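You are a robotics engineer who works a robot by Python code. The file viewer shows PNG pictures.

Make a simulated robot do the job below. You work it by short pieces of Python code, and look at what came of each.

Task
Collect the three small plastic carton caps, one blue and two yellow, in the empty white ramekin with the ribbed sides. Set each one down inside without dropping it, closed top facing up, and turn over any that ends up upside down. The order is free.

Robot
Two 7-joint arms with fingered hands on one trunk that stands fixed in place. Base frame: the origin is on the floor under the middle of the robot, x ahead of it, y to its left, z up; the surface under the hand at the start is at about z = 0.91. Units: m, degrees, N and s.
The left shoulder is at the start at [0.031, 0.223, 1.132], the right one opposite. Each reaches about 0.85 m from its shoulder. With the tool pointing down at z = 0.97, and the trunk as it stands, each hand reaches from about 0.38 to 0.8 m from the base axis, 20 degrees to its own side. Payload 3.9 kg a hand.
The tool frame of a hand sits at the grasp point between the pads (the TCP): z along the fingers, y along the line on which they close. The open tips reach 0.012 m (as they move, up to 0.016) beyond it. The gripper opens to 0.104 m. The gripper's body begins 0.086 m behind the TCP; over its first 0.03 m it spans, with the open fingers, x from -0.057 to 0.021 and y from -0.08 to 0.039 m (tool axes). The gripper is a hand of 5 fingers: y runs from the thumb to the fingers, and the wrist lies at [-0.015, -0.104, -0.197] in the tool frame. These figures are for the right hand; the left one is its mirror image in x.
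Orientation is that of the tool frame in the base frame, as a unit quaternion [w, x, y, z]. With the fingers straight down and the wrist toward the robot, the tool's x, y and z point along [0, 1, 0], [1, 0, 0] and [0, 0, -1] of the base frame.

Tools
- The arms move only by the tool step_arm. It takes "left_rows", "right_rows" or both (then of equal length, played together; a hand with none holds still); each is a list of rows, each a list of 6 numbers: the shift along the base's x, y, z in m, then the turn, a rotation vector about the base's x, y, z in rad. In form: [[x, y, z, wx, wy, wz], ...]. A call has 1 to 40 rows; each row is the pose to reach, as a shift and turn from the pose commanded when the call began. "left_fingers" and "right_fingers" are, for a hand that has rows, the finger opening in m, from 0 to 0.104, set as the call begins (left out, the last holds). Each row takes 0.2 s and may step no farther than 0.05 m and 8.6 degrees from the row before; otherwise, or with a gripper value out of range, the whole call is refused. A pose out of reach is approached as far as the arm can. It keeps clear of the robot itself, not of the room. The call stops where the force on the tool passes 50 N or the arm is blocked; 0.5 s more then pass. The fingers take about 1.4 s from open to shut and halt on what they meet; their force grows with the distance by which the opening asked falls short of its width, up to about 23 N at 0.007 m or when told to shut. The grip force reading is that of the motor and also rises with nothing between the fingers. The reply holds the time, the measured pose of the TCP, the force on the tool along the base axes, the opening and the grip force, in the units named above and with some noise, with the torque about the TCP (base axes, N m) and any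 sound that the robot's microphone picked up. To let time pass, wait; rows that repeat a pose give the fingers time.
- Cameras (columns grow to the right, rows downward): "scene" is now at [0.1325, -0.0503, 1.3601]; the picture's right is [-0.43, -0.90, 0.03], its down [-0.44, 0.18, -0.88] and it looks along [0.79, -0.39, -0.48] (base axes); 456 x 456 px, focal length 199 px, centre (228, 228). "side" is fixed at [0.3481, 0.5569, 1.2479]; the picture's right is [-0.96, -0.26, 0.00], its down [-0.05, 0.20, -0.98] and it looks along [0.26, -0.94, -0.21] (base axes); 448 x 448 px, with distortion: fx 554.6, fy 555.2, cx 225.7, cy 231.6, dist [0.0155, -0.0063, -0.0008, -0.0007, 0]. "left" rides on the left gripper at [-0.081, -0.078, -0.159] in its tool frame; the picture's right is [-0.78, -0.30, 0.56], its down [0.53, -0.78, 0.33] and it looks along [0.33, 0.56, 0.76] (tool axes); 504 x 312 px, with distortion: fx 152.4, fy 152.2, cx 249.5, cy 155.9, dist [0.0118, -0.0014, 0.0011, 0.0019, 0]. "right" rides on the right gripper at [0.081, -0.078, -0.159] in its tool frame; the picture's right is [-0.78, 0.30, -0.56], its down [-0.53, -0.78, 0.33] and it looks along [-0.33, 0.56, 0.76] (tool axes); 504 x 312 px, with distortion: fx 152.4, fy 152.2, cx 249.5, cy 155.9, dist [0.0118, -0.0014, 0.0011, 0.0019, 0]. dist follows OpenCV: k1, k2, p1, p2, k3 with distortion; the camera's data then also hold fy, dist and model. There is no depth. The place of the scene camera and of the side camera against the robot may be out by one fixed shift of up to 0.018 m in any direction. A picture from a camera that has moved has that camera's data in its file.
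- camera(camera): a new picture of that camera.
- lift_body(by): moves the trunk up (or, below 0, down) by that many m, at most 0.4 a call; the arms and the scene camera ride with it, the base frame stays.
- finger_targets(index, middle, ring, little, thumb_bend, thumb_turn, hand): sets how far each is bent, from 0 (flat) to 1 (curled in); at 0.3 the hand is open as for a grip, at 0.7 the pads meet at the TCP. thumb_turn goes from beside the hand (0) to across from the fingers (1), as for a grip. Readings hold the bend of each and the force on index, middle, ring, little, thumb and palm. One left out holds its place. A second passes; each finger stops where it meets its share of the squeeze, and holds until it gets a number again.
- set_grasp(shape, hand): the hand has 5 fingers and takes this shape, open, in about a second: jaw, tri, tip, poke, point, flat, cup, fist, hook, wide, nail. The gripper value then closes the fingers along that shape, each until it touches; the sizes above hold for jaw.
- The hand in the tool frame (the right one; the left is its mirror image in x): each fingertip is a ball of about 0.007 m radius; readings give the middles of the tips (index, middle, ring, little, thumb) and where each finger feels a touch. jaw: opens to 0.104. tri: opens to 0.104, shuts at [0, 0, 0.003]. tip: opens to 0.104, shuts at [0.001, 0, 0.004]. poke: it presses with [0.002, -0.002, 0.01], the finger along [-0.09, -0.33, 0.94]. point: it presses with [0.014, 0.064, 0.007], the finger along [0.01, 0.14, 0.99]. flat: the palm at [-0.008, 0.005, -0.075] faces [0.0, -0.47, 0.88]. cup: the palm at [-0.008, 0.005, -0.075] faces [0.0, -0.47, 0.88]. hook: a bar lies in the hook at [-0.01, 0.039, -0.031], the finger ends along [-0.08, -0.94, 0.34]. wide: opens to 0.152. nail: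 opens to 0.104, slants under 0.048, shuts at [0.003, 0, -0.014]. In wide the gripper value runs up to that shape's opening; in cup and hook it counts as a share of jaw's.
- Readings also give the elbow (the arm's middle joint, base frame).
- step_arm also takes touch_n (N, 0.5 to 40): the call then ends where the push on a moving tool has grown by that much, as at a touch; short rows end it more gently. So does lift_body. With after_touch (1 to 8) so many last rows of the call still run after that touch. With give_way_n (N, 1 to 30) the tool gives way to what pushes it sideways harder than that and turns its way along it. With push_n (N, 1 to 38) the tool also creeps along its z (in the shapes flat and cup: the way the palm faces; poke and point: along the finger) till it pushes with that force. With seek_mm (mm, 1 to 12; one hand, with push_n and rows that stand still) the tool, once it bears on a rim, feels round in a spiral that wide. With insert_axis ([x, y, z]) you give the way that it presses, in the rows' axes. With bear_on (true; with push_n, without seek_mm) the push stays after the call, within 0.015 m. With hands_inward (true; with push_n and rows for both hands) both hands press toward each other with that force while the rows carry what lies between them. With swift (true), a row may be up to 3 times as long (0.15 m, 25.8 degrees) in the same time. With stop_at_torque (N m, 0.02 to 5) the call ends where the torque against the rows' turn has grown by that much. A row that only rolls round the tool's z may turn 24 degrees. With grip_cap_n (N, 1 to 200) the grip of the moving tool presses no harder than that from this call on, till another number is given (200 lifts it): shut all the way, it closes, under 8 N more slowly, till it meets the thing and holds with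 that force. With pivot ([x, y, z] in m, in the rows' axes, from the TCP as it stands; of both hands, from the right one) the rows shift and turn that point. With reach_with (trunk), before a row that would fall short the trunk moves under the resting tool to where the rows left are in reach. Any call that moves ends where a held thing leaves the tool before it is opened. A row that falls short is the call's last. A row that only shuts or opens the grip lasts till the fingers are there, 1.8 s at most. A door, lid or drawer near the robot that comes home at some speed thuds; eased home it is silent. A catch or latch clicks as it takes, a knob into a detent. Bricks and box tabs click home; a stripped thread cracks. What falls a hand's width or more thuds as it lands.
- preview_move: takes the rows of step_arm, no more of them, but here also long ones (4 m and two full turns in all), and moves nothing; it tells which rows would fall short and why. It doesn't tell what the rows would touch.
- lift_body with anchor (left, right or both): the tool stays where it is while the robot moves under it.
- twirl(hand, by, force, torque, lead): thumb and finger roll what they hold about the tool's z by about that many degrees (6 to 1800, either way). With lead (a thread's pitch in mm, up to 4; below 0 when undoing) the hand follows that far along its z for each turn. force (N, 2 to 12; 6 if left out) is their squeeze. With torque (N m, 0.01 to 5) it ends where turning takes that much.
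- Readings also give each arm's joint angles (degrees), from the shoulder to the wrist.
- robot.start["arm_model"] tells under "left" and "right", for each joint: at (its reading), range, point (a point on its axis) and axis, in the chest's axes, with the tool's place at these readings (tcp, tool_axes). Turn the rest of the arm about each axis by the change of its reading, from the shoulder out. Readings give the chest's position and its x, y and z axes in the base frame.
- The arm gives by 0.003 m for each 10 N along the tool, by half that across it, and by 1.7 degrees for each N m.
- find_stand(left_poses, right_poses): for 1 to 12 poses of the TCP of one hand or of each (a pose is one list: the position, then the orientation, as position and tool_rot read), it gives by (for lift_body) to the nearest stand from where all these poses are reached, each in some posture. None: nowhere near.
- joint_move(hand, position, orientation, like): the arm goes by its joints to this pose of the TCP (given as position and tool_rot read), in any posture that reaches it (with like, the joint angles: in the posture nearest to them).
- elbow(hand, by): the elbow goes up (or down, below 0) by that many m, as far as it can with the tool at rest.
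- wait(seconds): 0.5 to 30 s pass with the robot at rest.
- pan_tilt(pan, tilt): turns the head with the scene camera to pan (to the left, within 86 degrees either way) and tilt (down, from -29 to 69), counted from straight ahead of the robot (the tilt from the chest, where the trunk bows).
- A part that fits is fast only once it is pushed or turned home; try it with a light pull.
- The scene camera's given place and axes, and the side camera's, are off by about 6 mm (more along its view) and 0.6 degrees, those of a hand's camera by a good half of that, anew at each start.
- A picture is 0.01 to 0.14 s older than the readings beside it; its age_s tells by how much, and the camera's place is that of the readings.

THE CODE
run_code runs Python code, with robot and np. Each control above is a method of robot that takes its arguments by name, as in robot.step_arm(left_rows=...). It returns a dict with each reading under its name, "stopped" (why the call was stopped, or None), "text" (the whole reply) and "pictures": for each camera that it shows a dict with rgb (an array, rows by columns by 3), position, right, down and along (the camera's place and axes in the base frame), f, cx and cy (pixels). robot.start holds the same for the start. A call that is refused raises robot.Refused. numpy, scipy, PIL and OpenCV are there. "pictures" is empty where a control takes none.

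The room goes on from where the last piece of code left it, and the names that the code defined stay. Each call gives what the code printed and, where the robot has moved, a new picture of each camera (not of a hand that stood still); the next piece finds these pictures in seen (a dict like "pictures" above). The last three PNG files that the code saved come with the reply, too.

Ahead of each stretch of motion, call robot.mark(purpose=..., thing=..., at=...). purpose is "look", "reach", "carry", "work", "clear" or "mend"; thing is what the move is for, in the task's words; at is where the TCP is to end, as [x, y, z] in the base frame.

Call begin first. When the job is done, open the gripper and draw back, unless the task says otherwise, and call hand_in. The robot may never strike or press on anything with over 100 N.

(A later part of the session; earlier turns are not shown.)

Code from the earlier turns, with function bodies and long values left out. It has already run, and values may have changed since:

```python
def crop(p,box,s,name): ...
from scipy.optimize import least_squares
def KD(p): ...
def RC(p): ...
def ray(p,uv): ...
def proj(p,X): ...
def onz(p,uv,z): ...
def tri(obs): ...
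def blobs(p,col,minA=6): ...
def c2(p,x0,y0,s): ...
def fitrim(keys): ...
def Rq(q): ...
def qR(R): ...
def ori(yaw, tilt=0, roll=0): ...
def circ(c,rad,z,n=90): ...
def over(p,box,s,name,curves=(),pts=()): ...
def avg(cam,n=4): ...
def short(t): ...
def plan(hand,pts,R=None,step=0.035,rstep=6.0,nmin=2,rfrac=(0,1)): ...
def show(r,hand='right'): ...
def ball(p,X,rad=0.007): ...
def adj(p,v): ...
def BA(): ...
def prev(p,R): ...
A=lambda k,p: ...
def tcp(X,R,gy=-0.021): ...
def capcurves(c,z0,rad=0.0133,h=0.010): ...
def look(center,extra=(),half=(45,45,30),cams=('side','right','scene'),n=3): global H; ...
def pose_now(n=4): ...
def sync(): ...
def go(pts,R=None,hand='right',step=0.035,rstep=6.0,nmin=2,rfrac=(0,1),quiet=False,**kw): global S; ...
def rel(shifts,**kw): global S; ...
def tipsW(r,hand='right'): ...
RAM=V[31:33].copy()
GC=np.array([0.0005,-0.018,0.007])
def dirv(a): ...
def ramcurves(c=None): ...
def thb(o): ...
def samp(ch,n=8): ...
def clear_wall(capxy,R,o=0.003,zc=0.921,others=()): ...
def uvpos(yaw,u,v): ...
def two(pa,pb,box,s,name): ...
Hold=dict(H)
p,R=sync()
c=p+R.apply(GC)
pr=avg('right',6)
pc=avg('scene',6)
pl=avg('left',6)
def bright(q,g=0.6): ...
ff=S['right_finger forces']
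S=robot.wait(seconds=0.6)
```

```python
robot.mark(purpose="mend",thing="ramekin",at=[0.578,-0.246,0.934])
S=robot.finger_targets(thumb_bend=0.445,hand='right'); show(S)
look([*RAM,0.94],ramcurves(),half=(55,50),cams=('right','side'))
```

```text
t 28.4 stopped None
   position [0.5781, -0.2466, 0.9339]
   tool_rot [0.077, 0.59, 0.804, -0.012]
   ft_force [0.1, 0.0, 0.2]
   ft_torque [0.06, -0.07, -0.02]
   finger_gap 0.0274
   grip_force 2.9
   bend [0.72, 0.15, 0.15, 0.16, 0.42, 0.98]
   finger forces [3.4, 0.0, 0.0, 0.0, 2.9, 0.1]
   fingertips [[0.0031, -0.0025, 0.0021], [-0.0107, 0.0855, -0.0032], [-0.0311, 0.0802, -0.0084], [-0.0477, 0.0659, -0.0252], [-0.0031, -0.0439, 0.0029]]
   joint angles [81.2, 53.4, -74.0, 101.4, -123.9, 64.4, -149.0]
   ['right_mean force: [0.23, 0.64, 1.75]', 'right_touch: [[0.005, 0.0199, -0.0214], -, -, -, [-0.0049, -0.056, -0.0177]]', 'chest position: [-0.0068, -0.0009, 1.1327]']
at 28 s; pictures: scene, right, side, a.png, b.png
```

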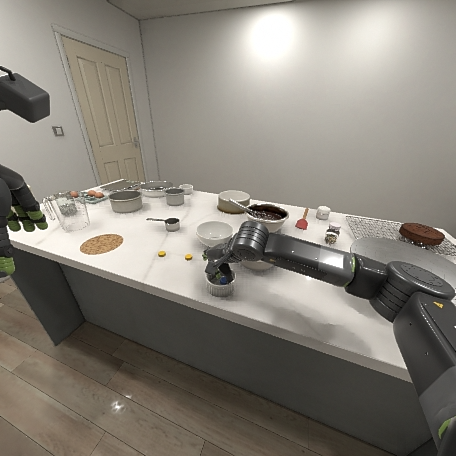

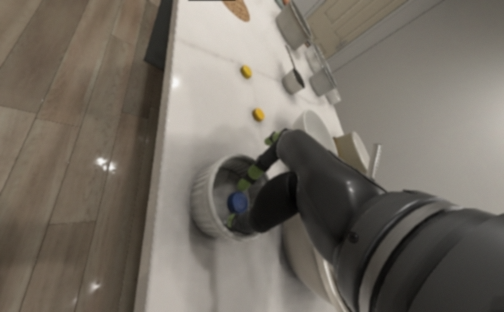

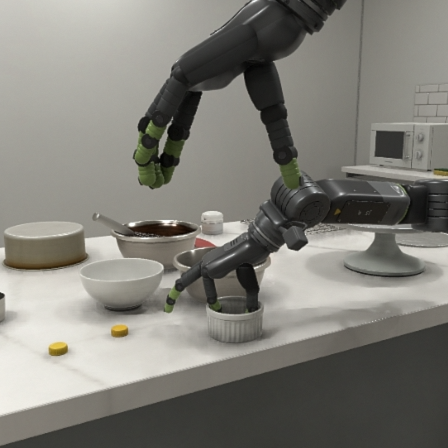

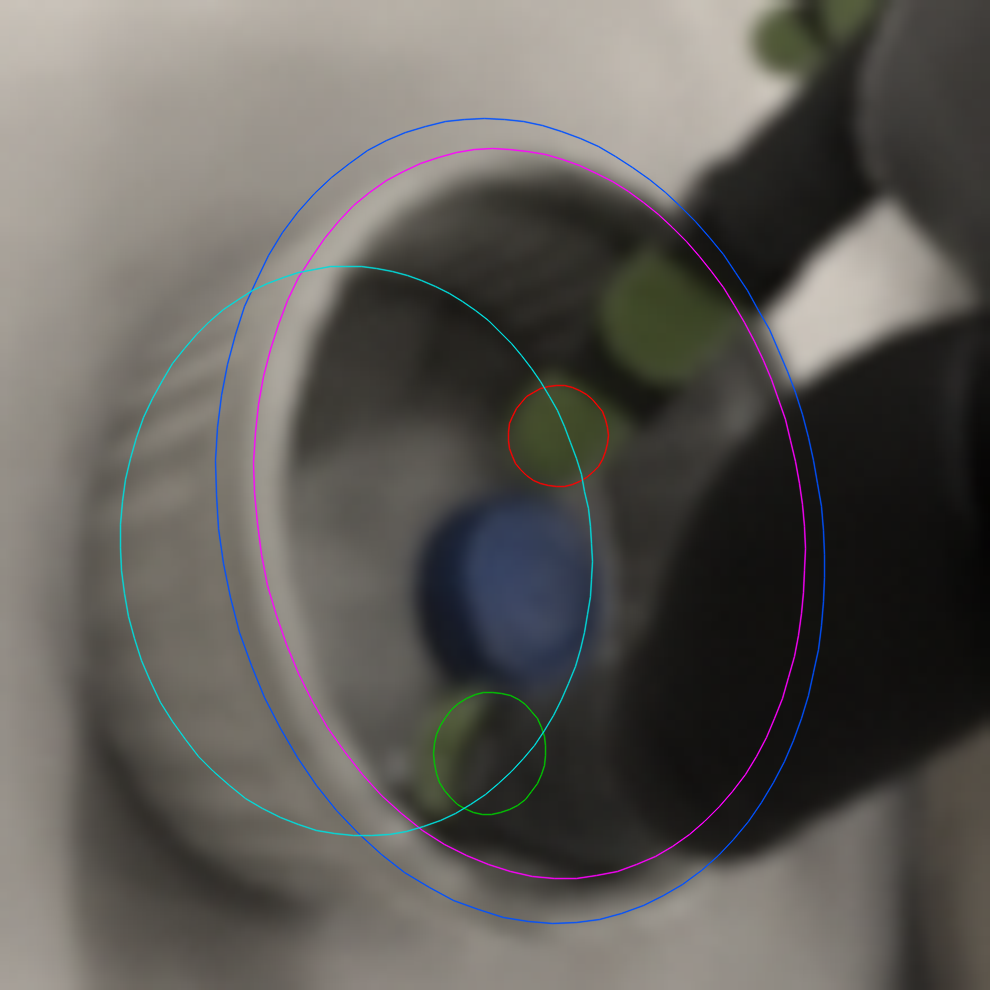

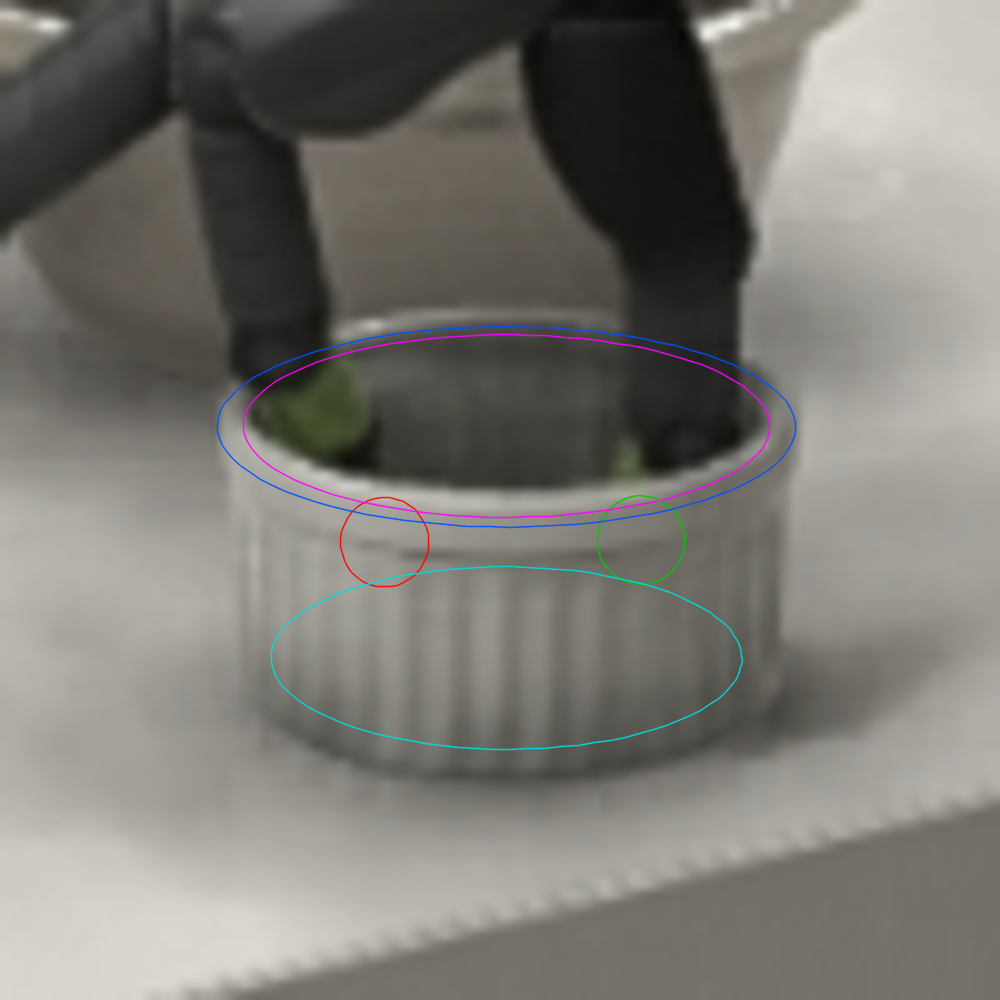

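```python
S=robot.step_arm(right_rows=[[0,0,0.0003,0,0,0]],grip_cap_n=10); show(S)
if max(S['right_finger forces'])>1.0:
    S=robot.finger_targets(thumb_bend=0.46,hand='right'); show(S)
look([*RAM,0.94],ramcurves(),half=(55,50),cams=('right','side'))
```

```text
t 29.1 stopped None
   position [0.578, -0.2469, 0.934]
   tool_rot [0.077, 0.59, 0.804, -0.011]
   ft_force [1.1, 1.1, 1.7]
   ft_torque [0.0, 0.05, -0.01]
   finger_gap 0.025
   grip_force 3.7
   bend [0.72, 0.15, 0.15, 0.16, 0.4, 0.99]
   finger forces [2.5, 0.1, 0.0, 0.1, 3.1, 0.1]
   fingertips [[0.0021, -0.001, 0.0022], [-0.0107, 0.0855, -0.0032], [-0.0311, 0.0802, -0.0084], [-0.0477, 0.0659, -0.0252], [-0.0018, -0.0414, 0.0018]]
   joint angles [81.2, 53.4, -74.0, 101.3, -123.8, 64.4, -149.1]
   ['right_touch: [[0.0051, 0.0196, -0.0224], -, -, -, [-0.0036, -0.0569, -0.0174]]', "right joints allow a turn about the tool's z of: [330.0, -10.0]", 'chest position: [-0.007, -0.001, 1.1327]']
t 30.1 stopped None
   position [0.5773, -0.2473, 0.9321]
   tool_rot [0.078, 0.589, 0.804, -0.013]
   ft_force [-1.0, -0.6, 1.5]
   ft_torque [-0.02, -0.04, -0.01]
   finger_gap 0.0239
   grip_force 1.5
   bend [0.72, 0.15, 0.15, 0.16, 0.58, 0.98]
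   finger forces [1.5, 0.0, 0.0, 0.0, 0.7, 0.0]
   fingertips [[0.003, -0.0008, 0.0017], [-0.0107, 0.0855, -0.0032], [-0.0311, 0.0802, -0.0084], [-0.0477, 0.0659, -0.0252], [0.0023, -0.0392, 0.0016]]
   joint angles [81.1, 53.5, -74.0, 101.4, -123.8, 64.4, -149.1]
   ['right_mean force: [-0.5, -0.05, 1.05]', 'right_touch: [[0.0043, 0.0208, -0.0216], -, -, -, [0.0015, -0.0326, 0.0031]]', 'chest position: [-0.0071, -0.001, 1.1327]']
at 30 s; pictures: scene, right, side, a.png, b.png
```

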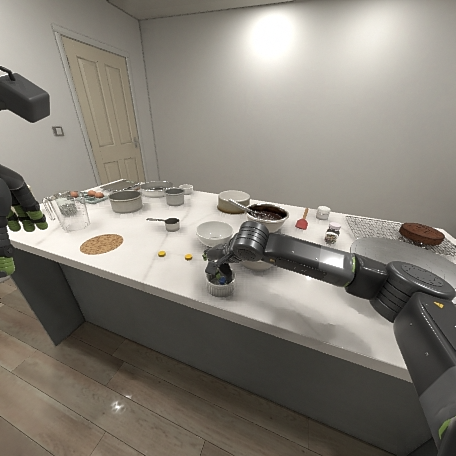

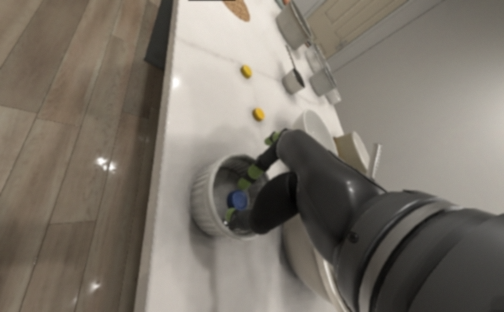

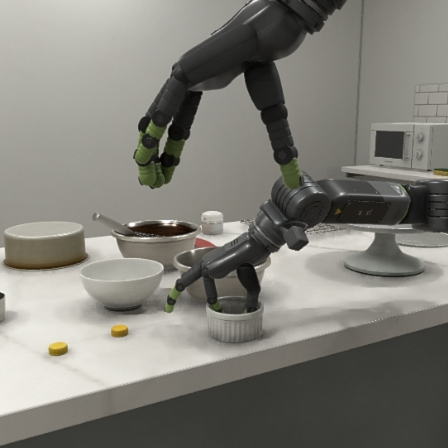

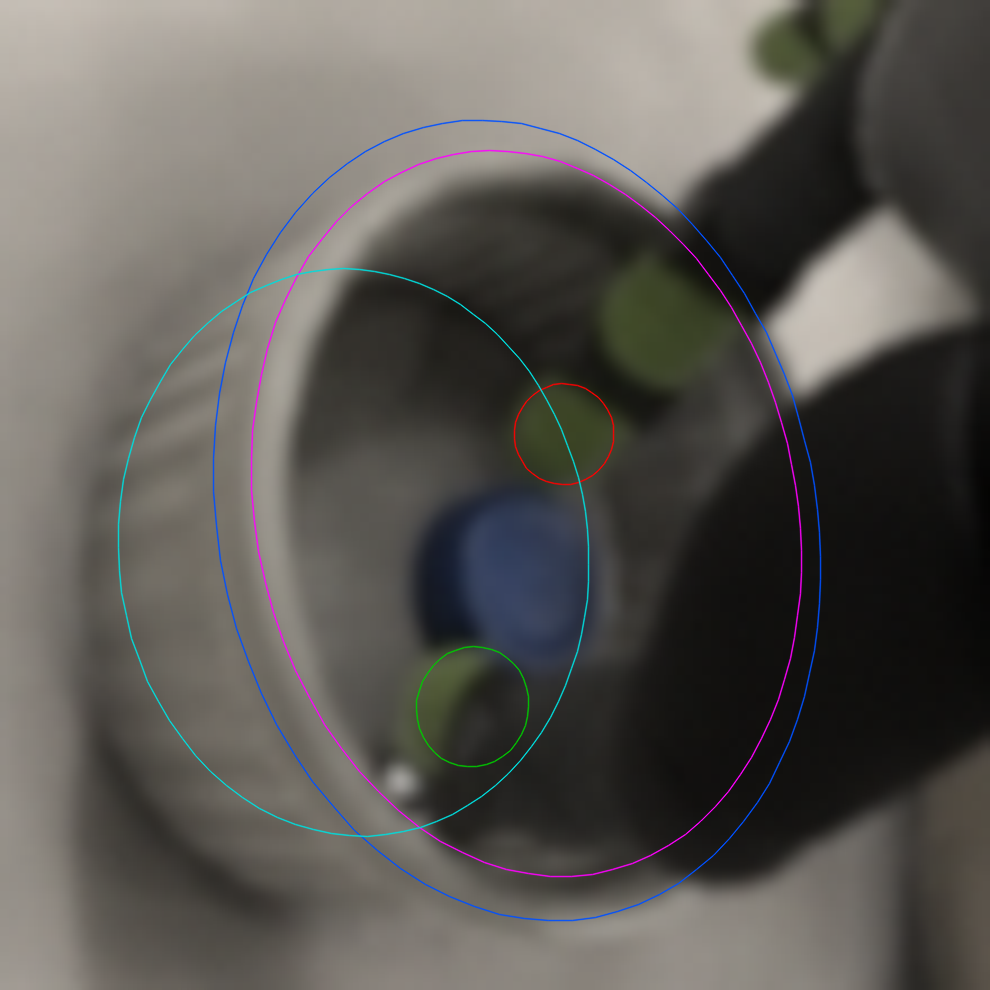

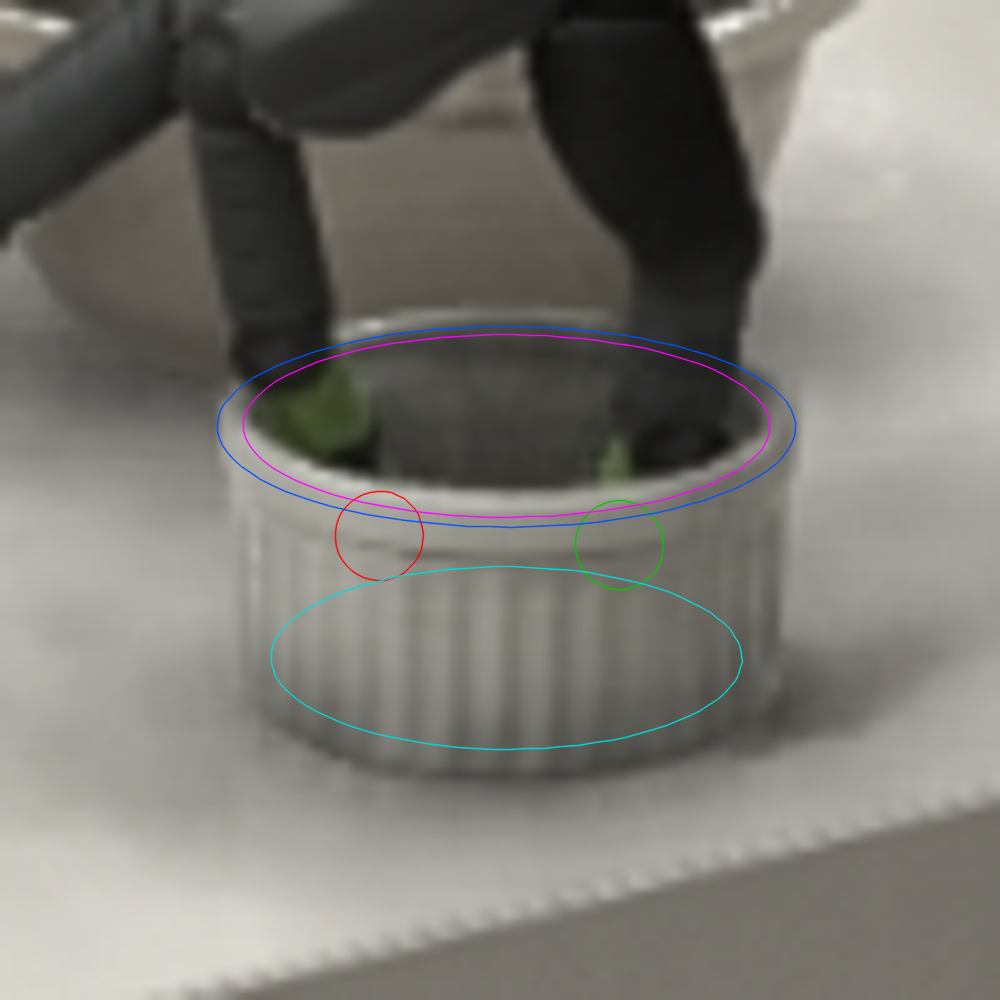

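```python
robot.mark(purpose="clear",thing="blue carton cap",at=[0.575,-0.243,0.985])
e=np.r_[dirv(108),0]; u=np.r_[dirv(18),0]
rel([0.0005*e+[0,0,0.001],0.0015*e+[0,0,0.0025],0.0025*e+[0,0,0.0045],0.003*e+[0,0,0.007]])
look([*RAM,0.94],ramcurves(),half=(55,50),cams=('right','side'))
```

```text
t 31.3 stopped stopped in row 4 (right hand): the held thing left the tool; the commanded pose is now the measured one
   position [0.5761, -0.2444, 0.9361]
   tool_rot [0.078, 0.589, 0.804, -0.013]
   ft_force [-0.3, 0.2, -0.2]
   ft_torque [0.06, -0.02, -0.04]
   finger_gap 0.0247
   grip_force 0.0
   bend [0.72, 0.15, 0.15, 0.16, 0.58, 0.98]
   finger forces [0.3, 0.2, 0.0, 0.0, 0.3, 0.0]
   fingertips [[0.0033, -0.0005, 0.0033], [-0.0107, 0.0855, -0.0032], [-0.0311, 0.0802, -0.0084], [-0.0477, 0.0659, -0.0252], [0.0023, -0.0392, 0.0016]]
   joint angles [81.5, 53.4, -73.8, 101.8, -123.7, 65.0, -148.8]
   ["right joints allow a turn about the tool's z of: [330.0, -10.0]", 'chest position: [-0.0067, -0.0011, 1.1327]', 'stopped in row 4 (right hand): the held thing left the tool; the commanded pose is now the measured one']
   settled [ 0.5741 -0.2444  0.9354]
at 31 s; pictures: scene, right, side, a.png, b.png
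```

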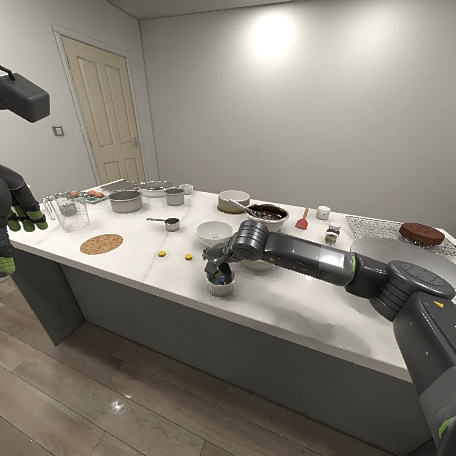

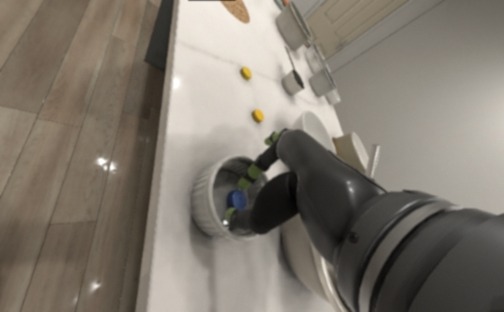

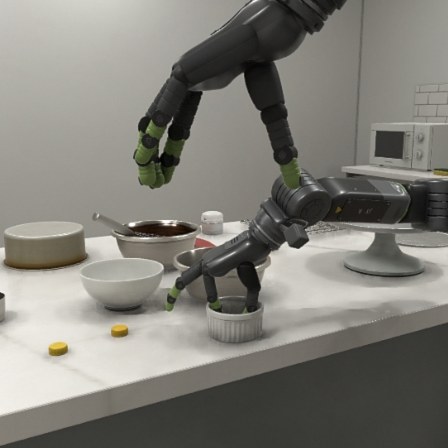

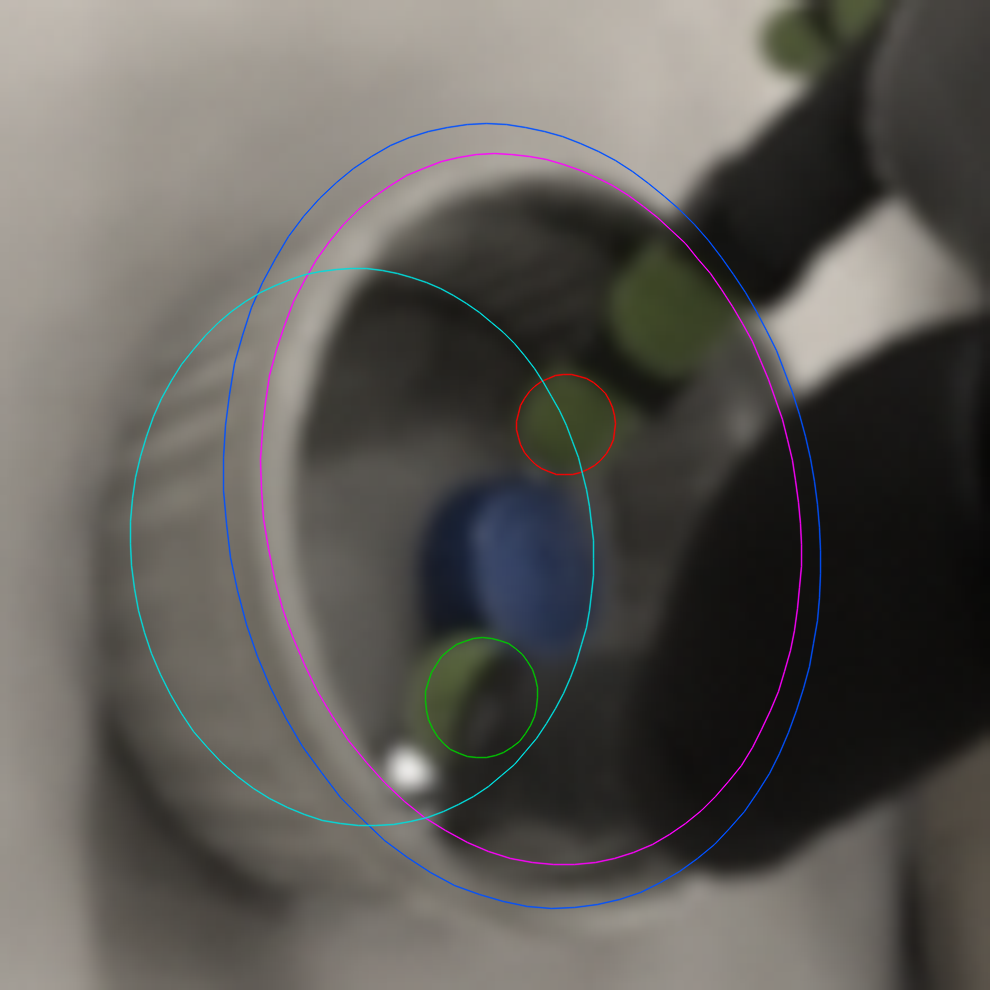

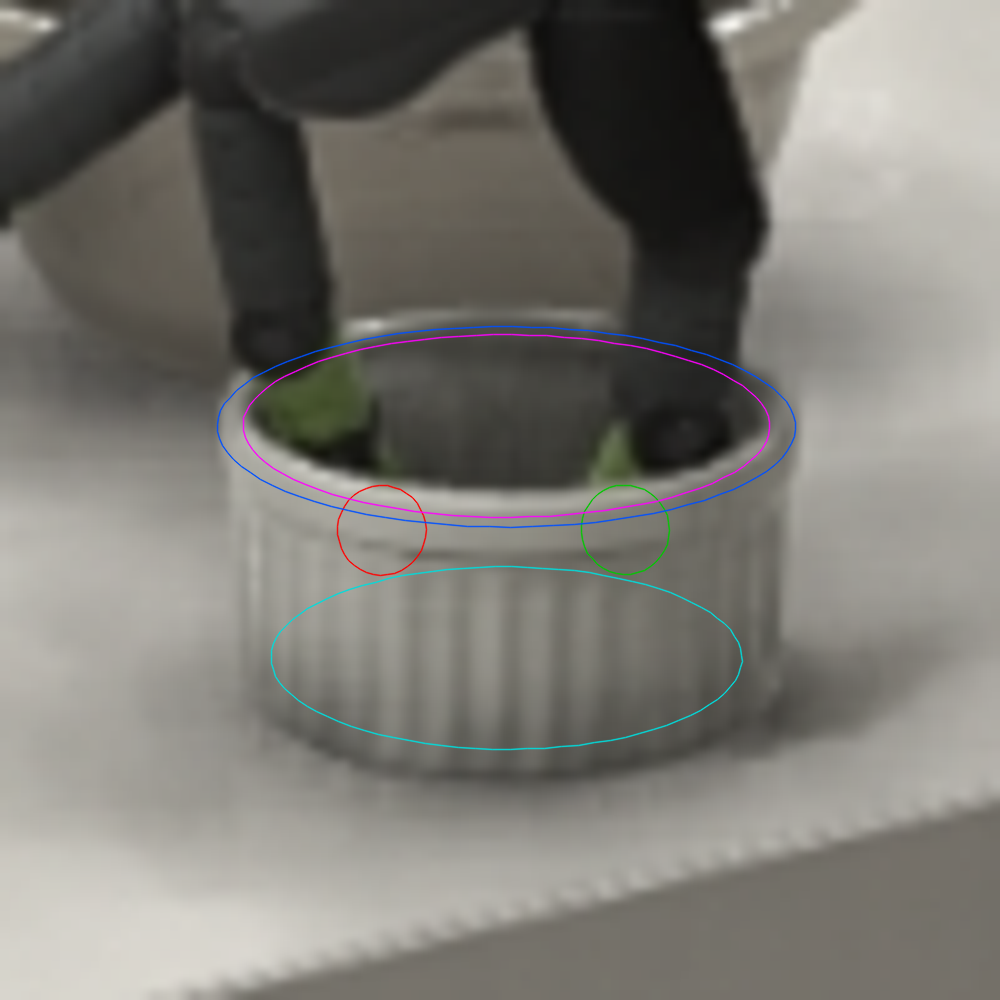

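```python
S=robot.finger_targets(thumb_bend=0.44,hand='right'); show(S)
look([*RAM,0.94],ramcurves(),half=(55,50),cams=('right','side'))
```

```text
t 32.2 stopped None
   position [0.576, -0.2446, 0.9361]
   tool_rot [0.078, 0.589, 0.804, -0.013]
   ft_force [0.0, -1.1, 0.1]
   ft_torque [-0.01, -0.03, 0.0]
   finger_gap 0.027
   grip_force 0.0
   bend [0.72, 0.15, 0.15, 0.16, 0.5, 0.97]
   finger forces [0.0, 0.0, 0.1, 0.0, 0.1, 0.1]
   fingertips [[0.0033, -0.0005, 0.0033], [-0.0107, 0.0855, -0.0032], [-0.0311, 0.0802, -0.0084], [-0.0477, 0.0659, -0.0252], [0.0017, -0.0413, 0.0023]]
   joint angles [81.5, 53.4, -73.8, 101.8, -123.7, 65.0, -148.8]
   ['right_mean force: [0.22, -0.06, 0.01]', 'chest position: [-0.0068, -0.001, 1.1327]']
at 32 s; pictures: scene, side, a.png, b.png
```

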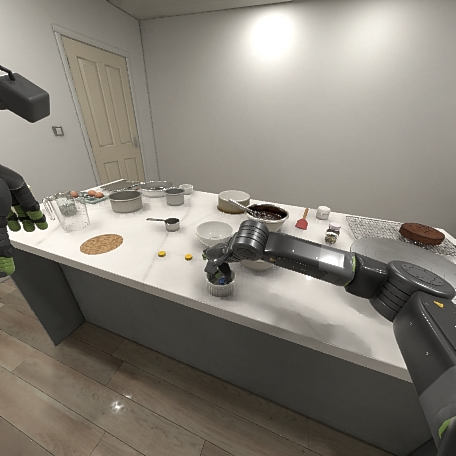

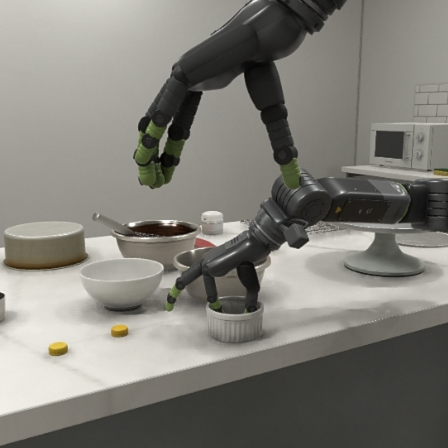

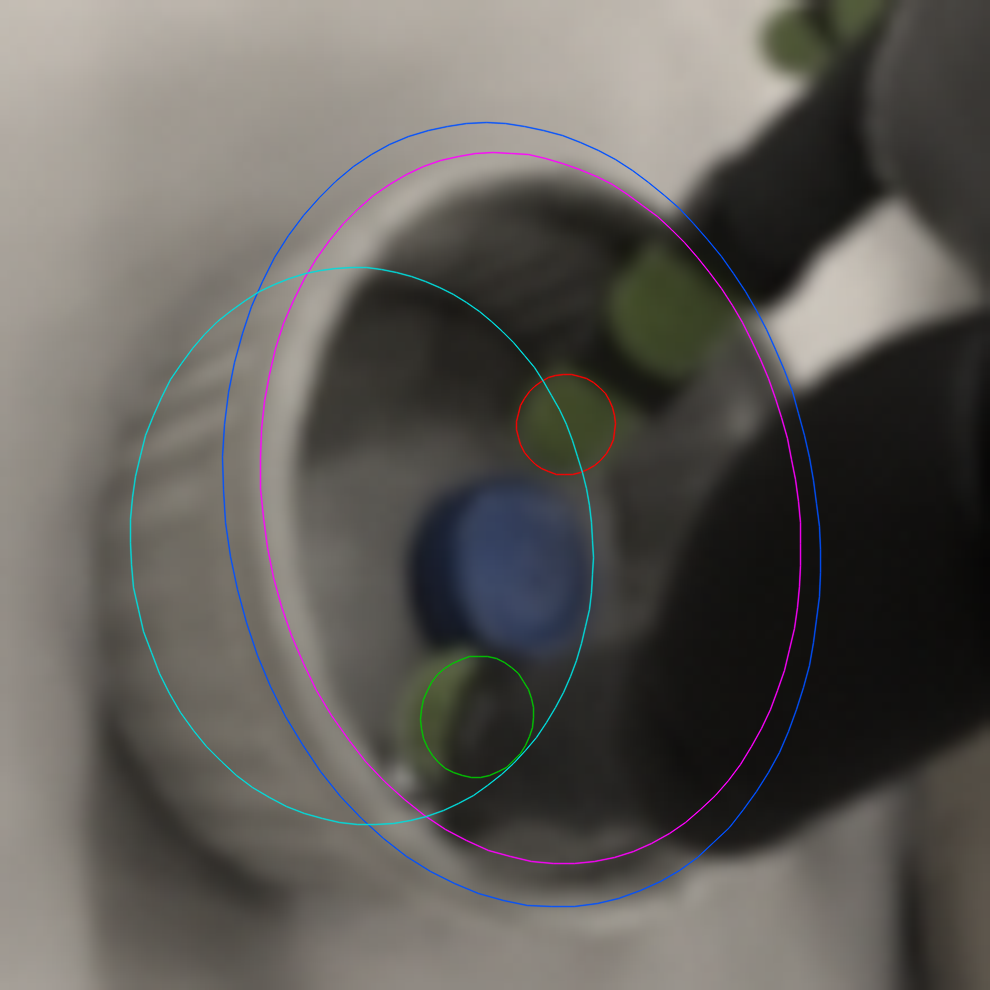

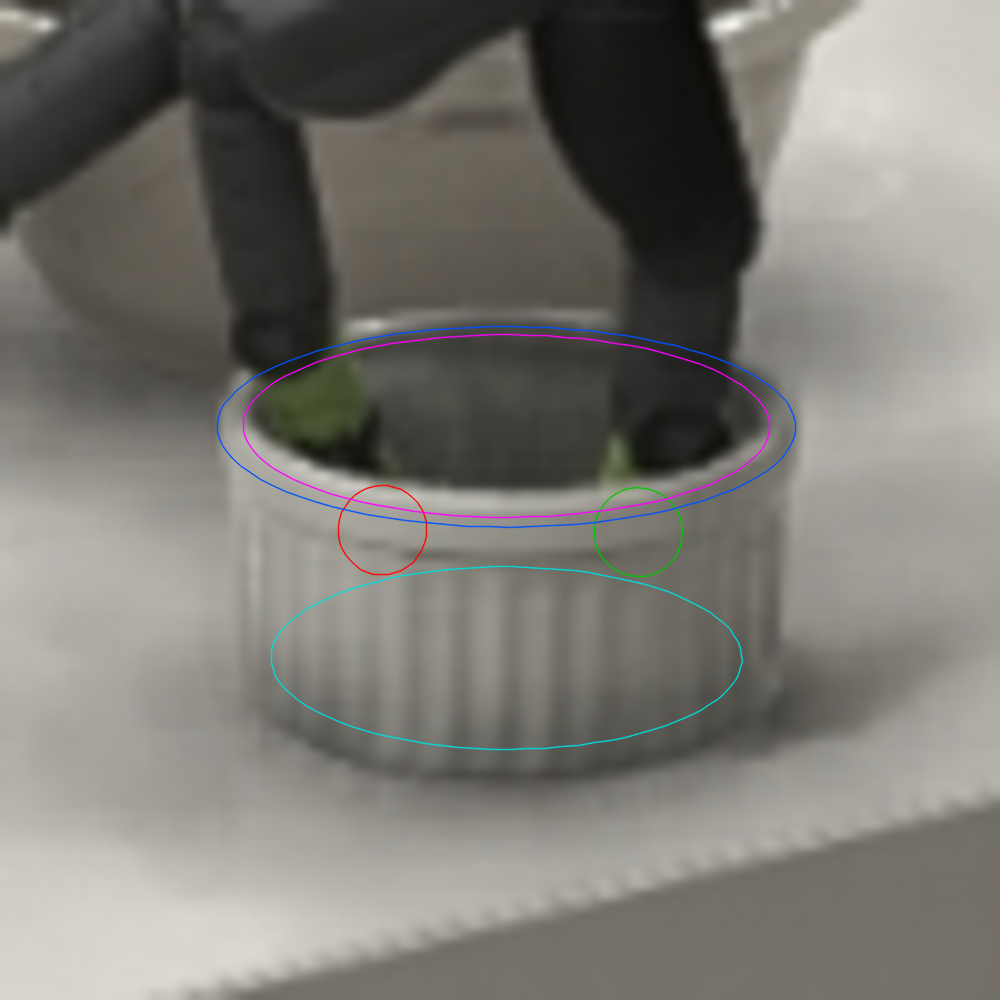

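```python
rel([e*0.001+[0,0,0.003],e*0.003+[0,0,0.009],e*0.005+[0,0,0.019],e*0.006+[0,0,0.032],e*0.007+[0,0,0.044],e*0.007+[0,0,0.052]])
look([*RAM,0.94],ramcurves(),half=(45,25,55),cams=('right','scene','left'))
ps=avg('side'); H['side']=ps; H3=dict(H)
```

```text
t 33.8 stopped None
   position [0.5736, -0.2386, 0.987]
   tool_rot [0.078, 0.589, 0.804, -0.013]
   ft_force [-0.3, -0.1, 0.5]
   ft_torque [-0.01, 0.02, 0.0]
   finger_gap 0.0292
   grip_force 0.0
   bend [0.72, 0.15, 0.15, 0.16, 0.47, 0.98]
   finger forces [0.0, 0.1, 0.0, 0.0, 0.0, 0.0]
   fingertips [[0.0033, -0.0005, 0.0033], [-0.0107, 0.0855, -0.0032], [-0.0311, 0.0802, -0.0084], [-0.0477, 0.0659, -0.0252], [0.0004, -0.0446, 0.0046]]
   joint angles [86.8, 52.2, -71.6, 101.9, -119.3, 71.1, -150.1]
   ["right joints allow a turn about the tool's z of: [180.0, -10.0]", 'chest position: [-0.0068, -0.0009, 1.1327]']
   settled [ 0.5726 -0.2364  0.9876]
at 34 s; pictures: scene, right, side, a.png, b.png, c.png
```

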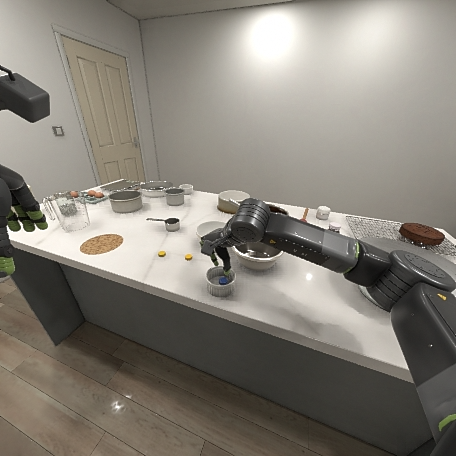

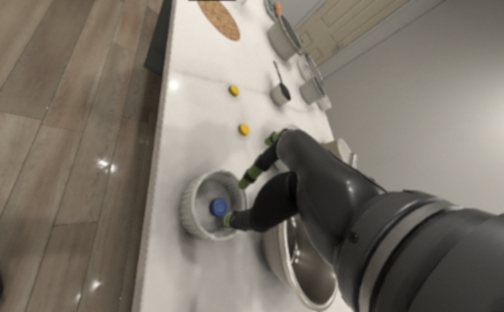

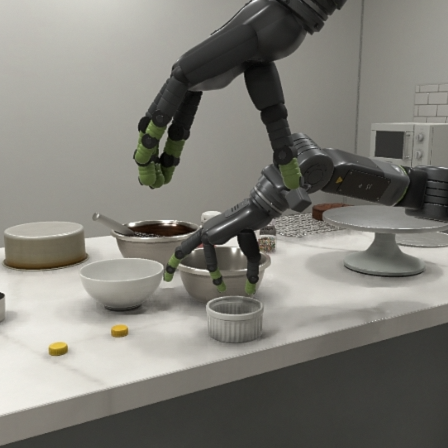

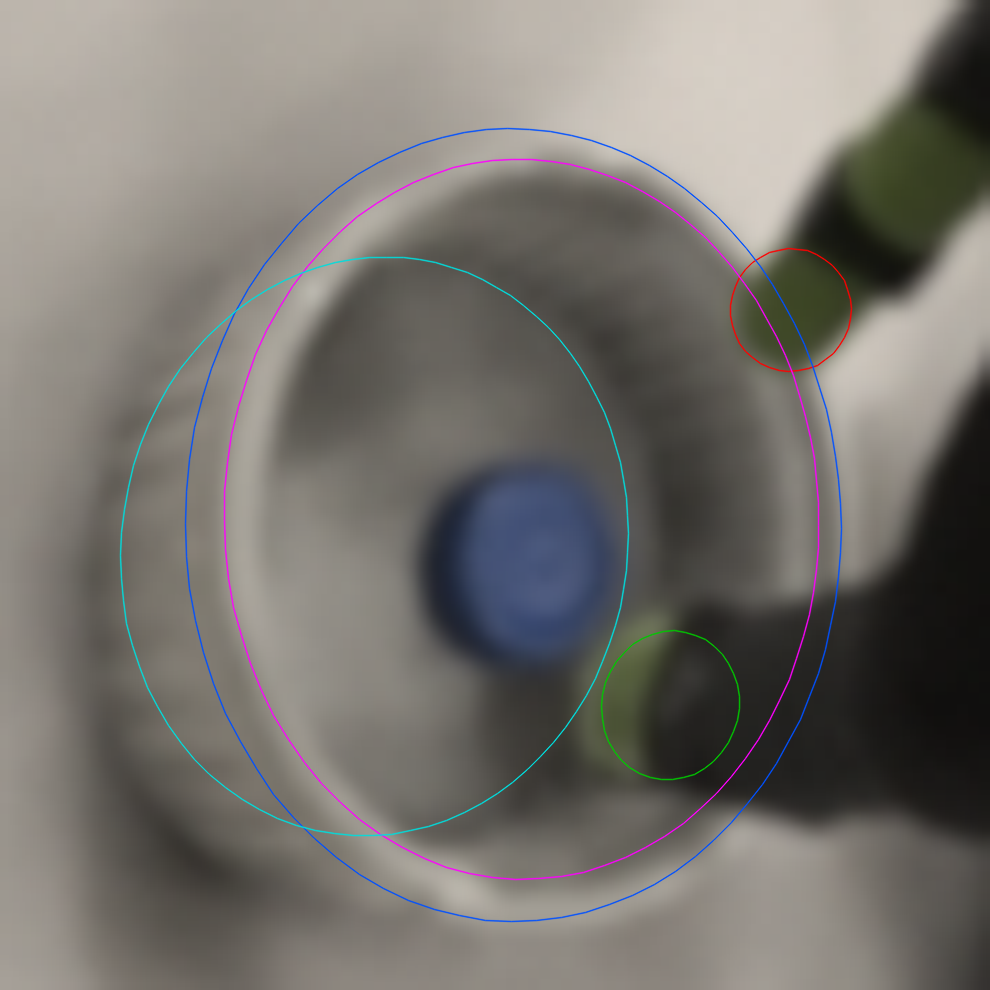

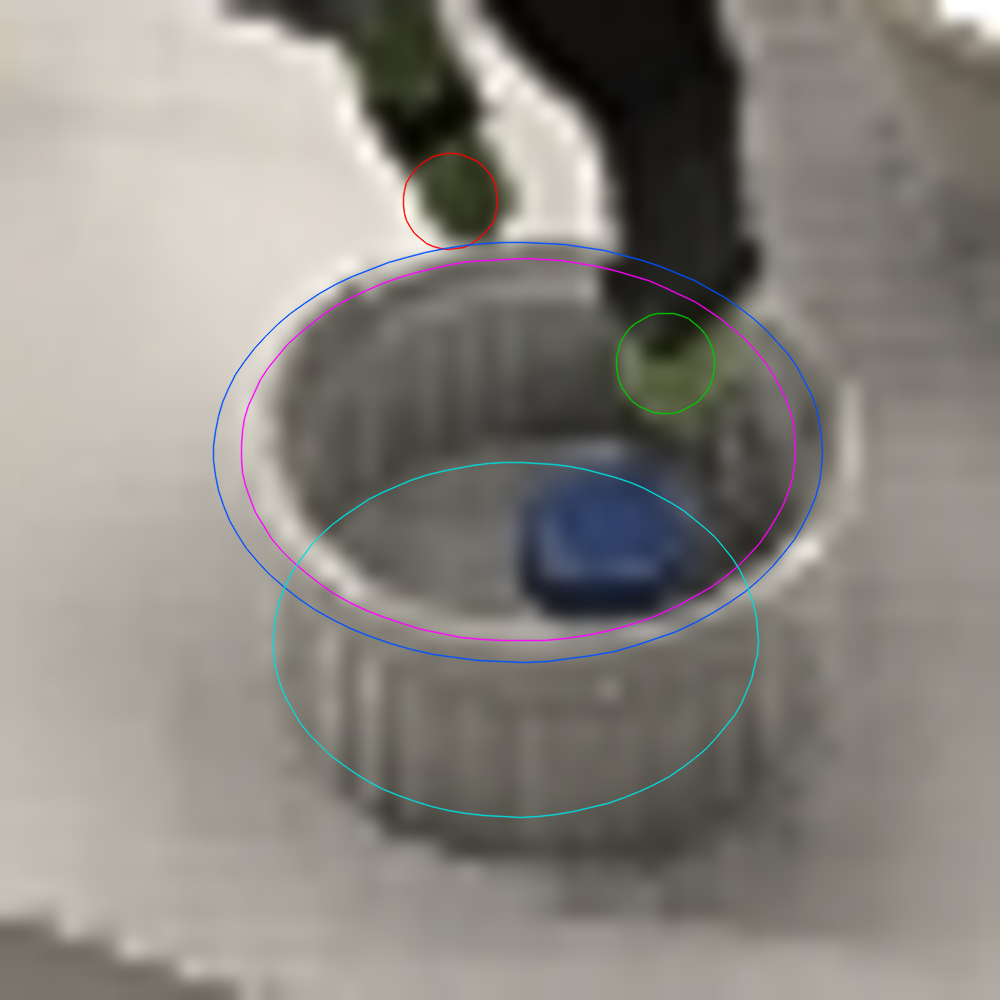

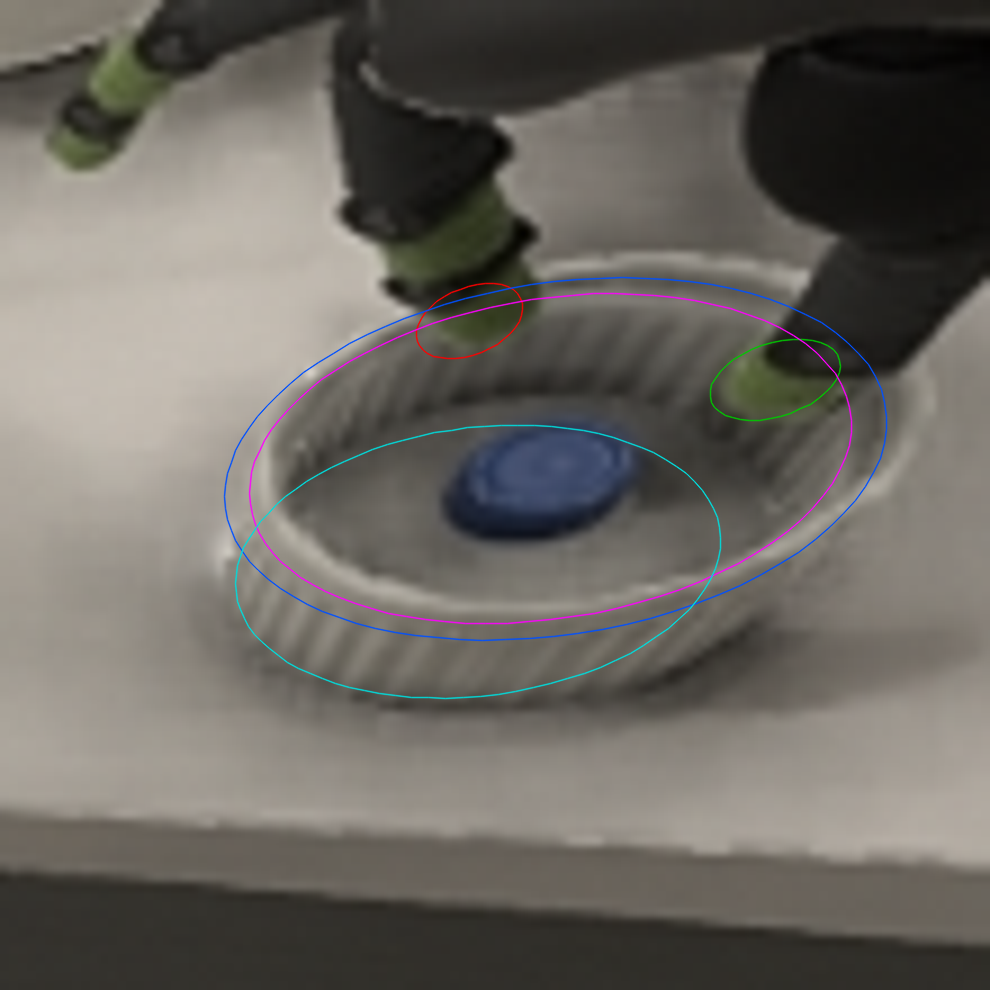

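```python
def org(k,hf,ctr,Hd):
    p=A(k,Hd[k]); u,v=proj(p,np.array(ctr))[0].round().astype(int); return u-hf,v-hf,max(2,int(500/hf))
ctr=[*RAM,0.94]
# bright crest of the rim
crest={'right':c2([(510,143),(400,180),(312,290),(245,450),(235,580),(270,730),(360,835),(460,893),(570,907),(660,880),(600,157),(700,210),(850,480)],*org('right',45,ctr,H3)),
'scene':c2([(258,430),(285,520),(350,585),(450,622),(540,632),(640,630),(720,603),(805,550),(850,470),(850,410),(550,240),(420,255),(310,320)],*org('scene',25,ctr,H3)),
'left':c2([(258,480),(290,550),(380,595),(500,610),(620,598),(760,560),(870,485),(920,410),(770,272),(660,258),(560,268),(400,320),(300,390)],*org('left',55,ctr,H3))}
def fitcrest(crest,Hd,z=None):
    def f(v): return [np.min(np.linalg.norm(proj(A(k,Hd[k]),circ(v[:2],v[3],v[2] if z is None else z,1440))-uv,axis=1)) for k in crest for uv in crest[k]]
    s=least_squares(f,[.551,-.243,.954,.043],x_scale=0.003,diff_step=3e-4); return s.x.round(4),np.sqrt(np.mean(s.fun**2)).round(2)
print(fitcrest(crest,H3)); print(fitcrest(crest,H3,0.954))
bo={k:[b for b in blobs(H3[k],'b',15)] for k in ('right','scene','left')}; print(bo)
X=tri([(A(k,H3[k]),bo[k][0][0]) for k in bo]); print('blue',X.round(4),[(proj(A(k,H3[k]),X)[0]-bo[k][0][0]).round(2) for k in bo])
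for z in (0.919,0.921,0.923): print(z,[onz(A(k,H3[k]),bo[k][0][0],z)[:2].round(4) for k in bo])
print([ (b[0],onz(A('right',H3['right']),b[0],0.914).round(4)) for b in blobs(H3['right'],'y',30)])
```

```text
(array([ 0.5514, -0.2399,  0.9565,  0.0433]), np.float64(0.79))
(array([ 0.5527, -0.2411,  0.954 ,  0.0438]), np.float64(0.82))
{'right': [(array([217.95, 207.16]), array([211, 199,  15,  17, 198], dtype=int32))], 'scene': [(array([223.06, 280.51]), array([220, 278,   7,   6,  35], dtype=int32))], 'left': [(array([443.76,  94.94]), array([435,  89,  19,  13, 174], dtype=int32))]}
blue [ 0.556  -0.253   0.9229] [array([0.74, 1.09]), array([-0.45,  0.09]), array([-0.39,  0.21])]
0.919 [array([ 0.5581, -0.2525]), array([ 0.5595, -0.2562]), array([ 0.5574, -0.256 ])]
0.921 [array([ 0.5572, -0.2517]), array([ 0.5576, -0.2552]), array([ 0.5567, -0.2548])]
0.923 [array([ 0.5562, -0.2509]), array([ 0.5557, -0.2543]), array([ 0.5559, -0.2535])]
[(array([233.43,  90.07]), array([ 0.7835, -0.1049,  0.914 ])), (array([243.23, 129.15]), array([ 0.726 , -0.1897,  0.914 ]))]
at 34 s; pictures: none, as the robot has not moved
```

```python
RAM=np.array([0.5525,-0.2425]); BL=np.array([0.556,-0.254]); RZ=0.956; ZF=0.9175
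IDX=[((0.0025,0.0045,0.009),0.003),((0.0025,-0.0005,0.003),0.006),((0.0035,0.0065,-0.011),0.008),((0.005,0.012,-0.025),0.0095),((0.006,0.0145,-0.036),0.0095),((0.010,0.028,-0.072),0.009)]
def thb(o): return [((-0.002,-0.0445-o*1.1,0.009),0.004),((-0.001,-0.0385-o,0.004),0.0078),((-0.001,-0.0435-o*0.6,-0.016),0.0095),((0.001,-0.043,-0.046),0.0095)]
wz=np.linspace(ZF,0.955,39); wr=np.interp(wz,[ZF,0.921,0.947,0.950,0.955],[0.036,0.037,0.038,0.040,0.041])
def clear_wall(capxy,R,o=0.003,zc=0.9235,others=()):
    p=np.r_[capxy,zc]-R.apply(GC); out=[]; oc=[]
    for ch in (IDX,thb(o)):
        X,r_=samp(ch); W=p+R.apply(X); rad=np.hypot(*(W[:,:2]-RAM).T)
        d=np.hypot(wr[None]-rad[:,None],wz[None]-W[:,2:3]).min(1)*np.where((W[:,2]<0.955)&(rad>np.interp(W[:,2],wz,wr)),-1,1)-r_
        out.append(d.min())
        for c in others:
            h=np.maximum(np.hypot(*(W[:,:2]-c).T)-0.013,0); oc.append((np.hypot(h,np.maximum(W[:,2]-ZF-0.01,0))-r_).min())
    return np.round(np.array(out+oc)*1000,1)
Rw=Rq([0.077,0.59,0.804,-0.011]); cw=np.array([0.578,-0.2467,0.934])+Rw.apply(GC)
print('wedge check',clear_wall(cw[:2],Rw,0.0055,cw[2]),clear_wall(cw[:2],Rw,0.001,cw[2]))
for roll,side in ((-8,-1),(-16,-1),(-24,-1),(12,1),(20,1),(28,1)):
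  for tilt in (0,4,8):
    Rr=ori(0,tilt,roll); res=[]
    for v in (0.006,0.009,0.012,0.014,0.016,0.018):
        best=max(((clear_wall(RAM+[u,side*v],Rr,0.004).min(),u) for u in np.arange(-0.006,0.0081,0.0005)))
        res.append((v,float(best[0]),round(float(best[1]),4)))
    print(roll,tilt,res)
```

```text
wedge check [-0.9  1.5] [-0.9  3.9]
-8 0 [(0.006, 0.4, 0.0005), (0.009, 0.1, 0.001), (0.012, -0.3, 0.001), (0.014, -0.8, 0.0015), (0.016, -1.6, 0.002), (0.018, -2.5, 0.0025)]
-8 4 [(0.006, 1.1, 0.0025), (0.009, 0.9, 0.003), (0.012, 0.2, 0.0035), (0.014, -0.3, 0.0035), (0.016, -1.0, 0.004), (0.018, -1.8, 0.004)]
-8 8 [(0.006, 1.6, 0.0045), (0.009, 1.5, 0.005), (0.012, 0.7, 0.0055), (0.014, 0.2, 0.0055), (0.016, -0.7, 0.006), (0.018, -1.4, 0.006)]
-16 0 [(0.006, 0.0, -0.0005), (0.009, -0.1, 0.0), (0.012, -0.4, 0.001), (0.014, -0.9, 0.0015), (0.016, -1.5, 0.002), (0.018, -2.2, 0.0025)]
-16 4 [(0.006, 0.5, 0.002), (0.009, 0.7, 0.002), (0.012, 0.6, 0.0025), (0.014, 0.1, 0.003), (0.016, -0.6, 0.0035), (0.018, -1.3, 0.004)]
-16 8 [(0.006, 1.2, 0.004), (0.009, 1.3, 0.0045), (0.012, 1.1, 0.0045), (0.014, 0.8, 0.005), (0.016, 0.3, 0.005), (0.018, -0.5, 0.0055)]
-24 0 [(0.006, -1.5, -0.002), (0.009, -1.1, -0.001), (0.012, -1.3, 0.0), (0.014, -1.6, 0.001), (0.016, -2.0, 0.0015), (0.018, -2.7, 0.002)]
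-24 4 [(0.006, -0.6, 0.0005), (0.009, -0.0, 0.001), (0.012, 0.1, 0.002), (0.014, -0.3, 0.0025), (0.016, -0.9, 0.003), (0.018, -1.5, 0.004)]
-24 8 [(0.006, 0.0, 0.003), (0.009, 0.6, 0.0035), (0.012, 0.9, 0.004), (0.014, 0.6, 0.004), (0.016, 0.1, 0.005), (0.018, -0.6, 0.0055)]
12 0 [(0.006, 0.7, 0.0005), (0.009, 0.4, 0.0), (0.012, -0.1, 0.0), (0.014, -0.7, 0.0), (0.016, -1.5, 0.0), (0.018, -2.3, -0.0005)]
12 4 [(0.006, 1.4, 0.0025), (0.009, 0.9, 0.0025), (0.012, 0.4, 0.002), (0.014, -0.1, 0.002), (0.016, -0.9, 0.002), (0.018, -1.9, 0.002)]
12 8 [(0.006, 2.0, 0.0045), (0.009, 1.5, 0.0045), (0.012, 1.0, 0.004), (0.014, 0.3, 0.004), (0.016, -0.6, 0.004), (0.018, -1.4, 0.0035)]
20 0 [(0.006, 0.7, 0.0005), (0.009, 0.7, 0.0005), (0.012, 0.3, 0.0005), (0.014, -0.1, 0.0005), (0.016, -0.8, 0.0005), (0.018, -1.6, 0.0005)]
20 4 [(0.006, 1.3, 0.0025), (0.009, 1.4, 0.0025), (0.012, 1.0, 0.0025), (0.014, 0.6, 0.002), (0.016, 0.1, 0.002), (0.018, -0.8, 0.002)]
20 8 [(0.006, 1.8, 0.005), (0.009, 2.0, 0.0045), (0.012, 1.5, 0.004), (0.014, 1.3, 0.004), (0.016, 0.6, 0.004), (0.018, -0.2, 0.0035)]
28 0 [(0.006, -0.2, 0.0005), (0.009, 0.3, 0.0), (0.012, 0.4, 0.0005), (0.014, -0.2, 0.001), (0.016, -0.6, 0.001), (0.018, -1.5, 0.0015)]
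28 4 [(0.006, 0.6, 0.0025), (0.009, 1.1, 0.0025), (0.012, 1.1, 0.0025), (0.014, 0.9, 0.0025), (0.016, 0.4, 0.0025), (0.018, -0.5, 0.003)]
28 8 [(0.006, 1.0, 0.005), (0.009, 1.5, 0.0045), (0.012, 1.6, 0.0045), (0.014, 1.8, 0.004), (0.016, 1.3, 0.004), (0.018, 0.7, 0.0035)]
at 34 s; pictures: none, as the robot has not moved
```

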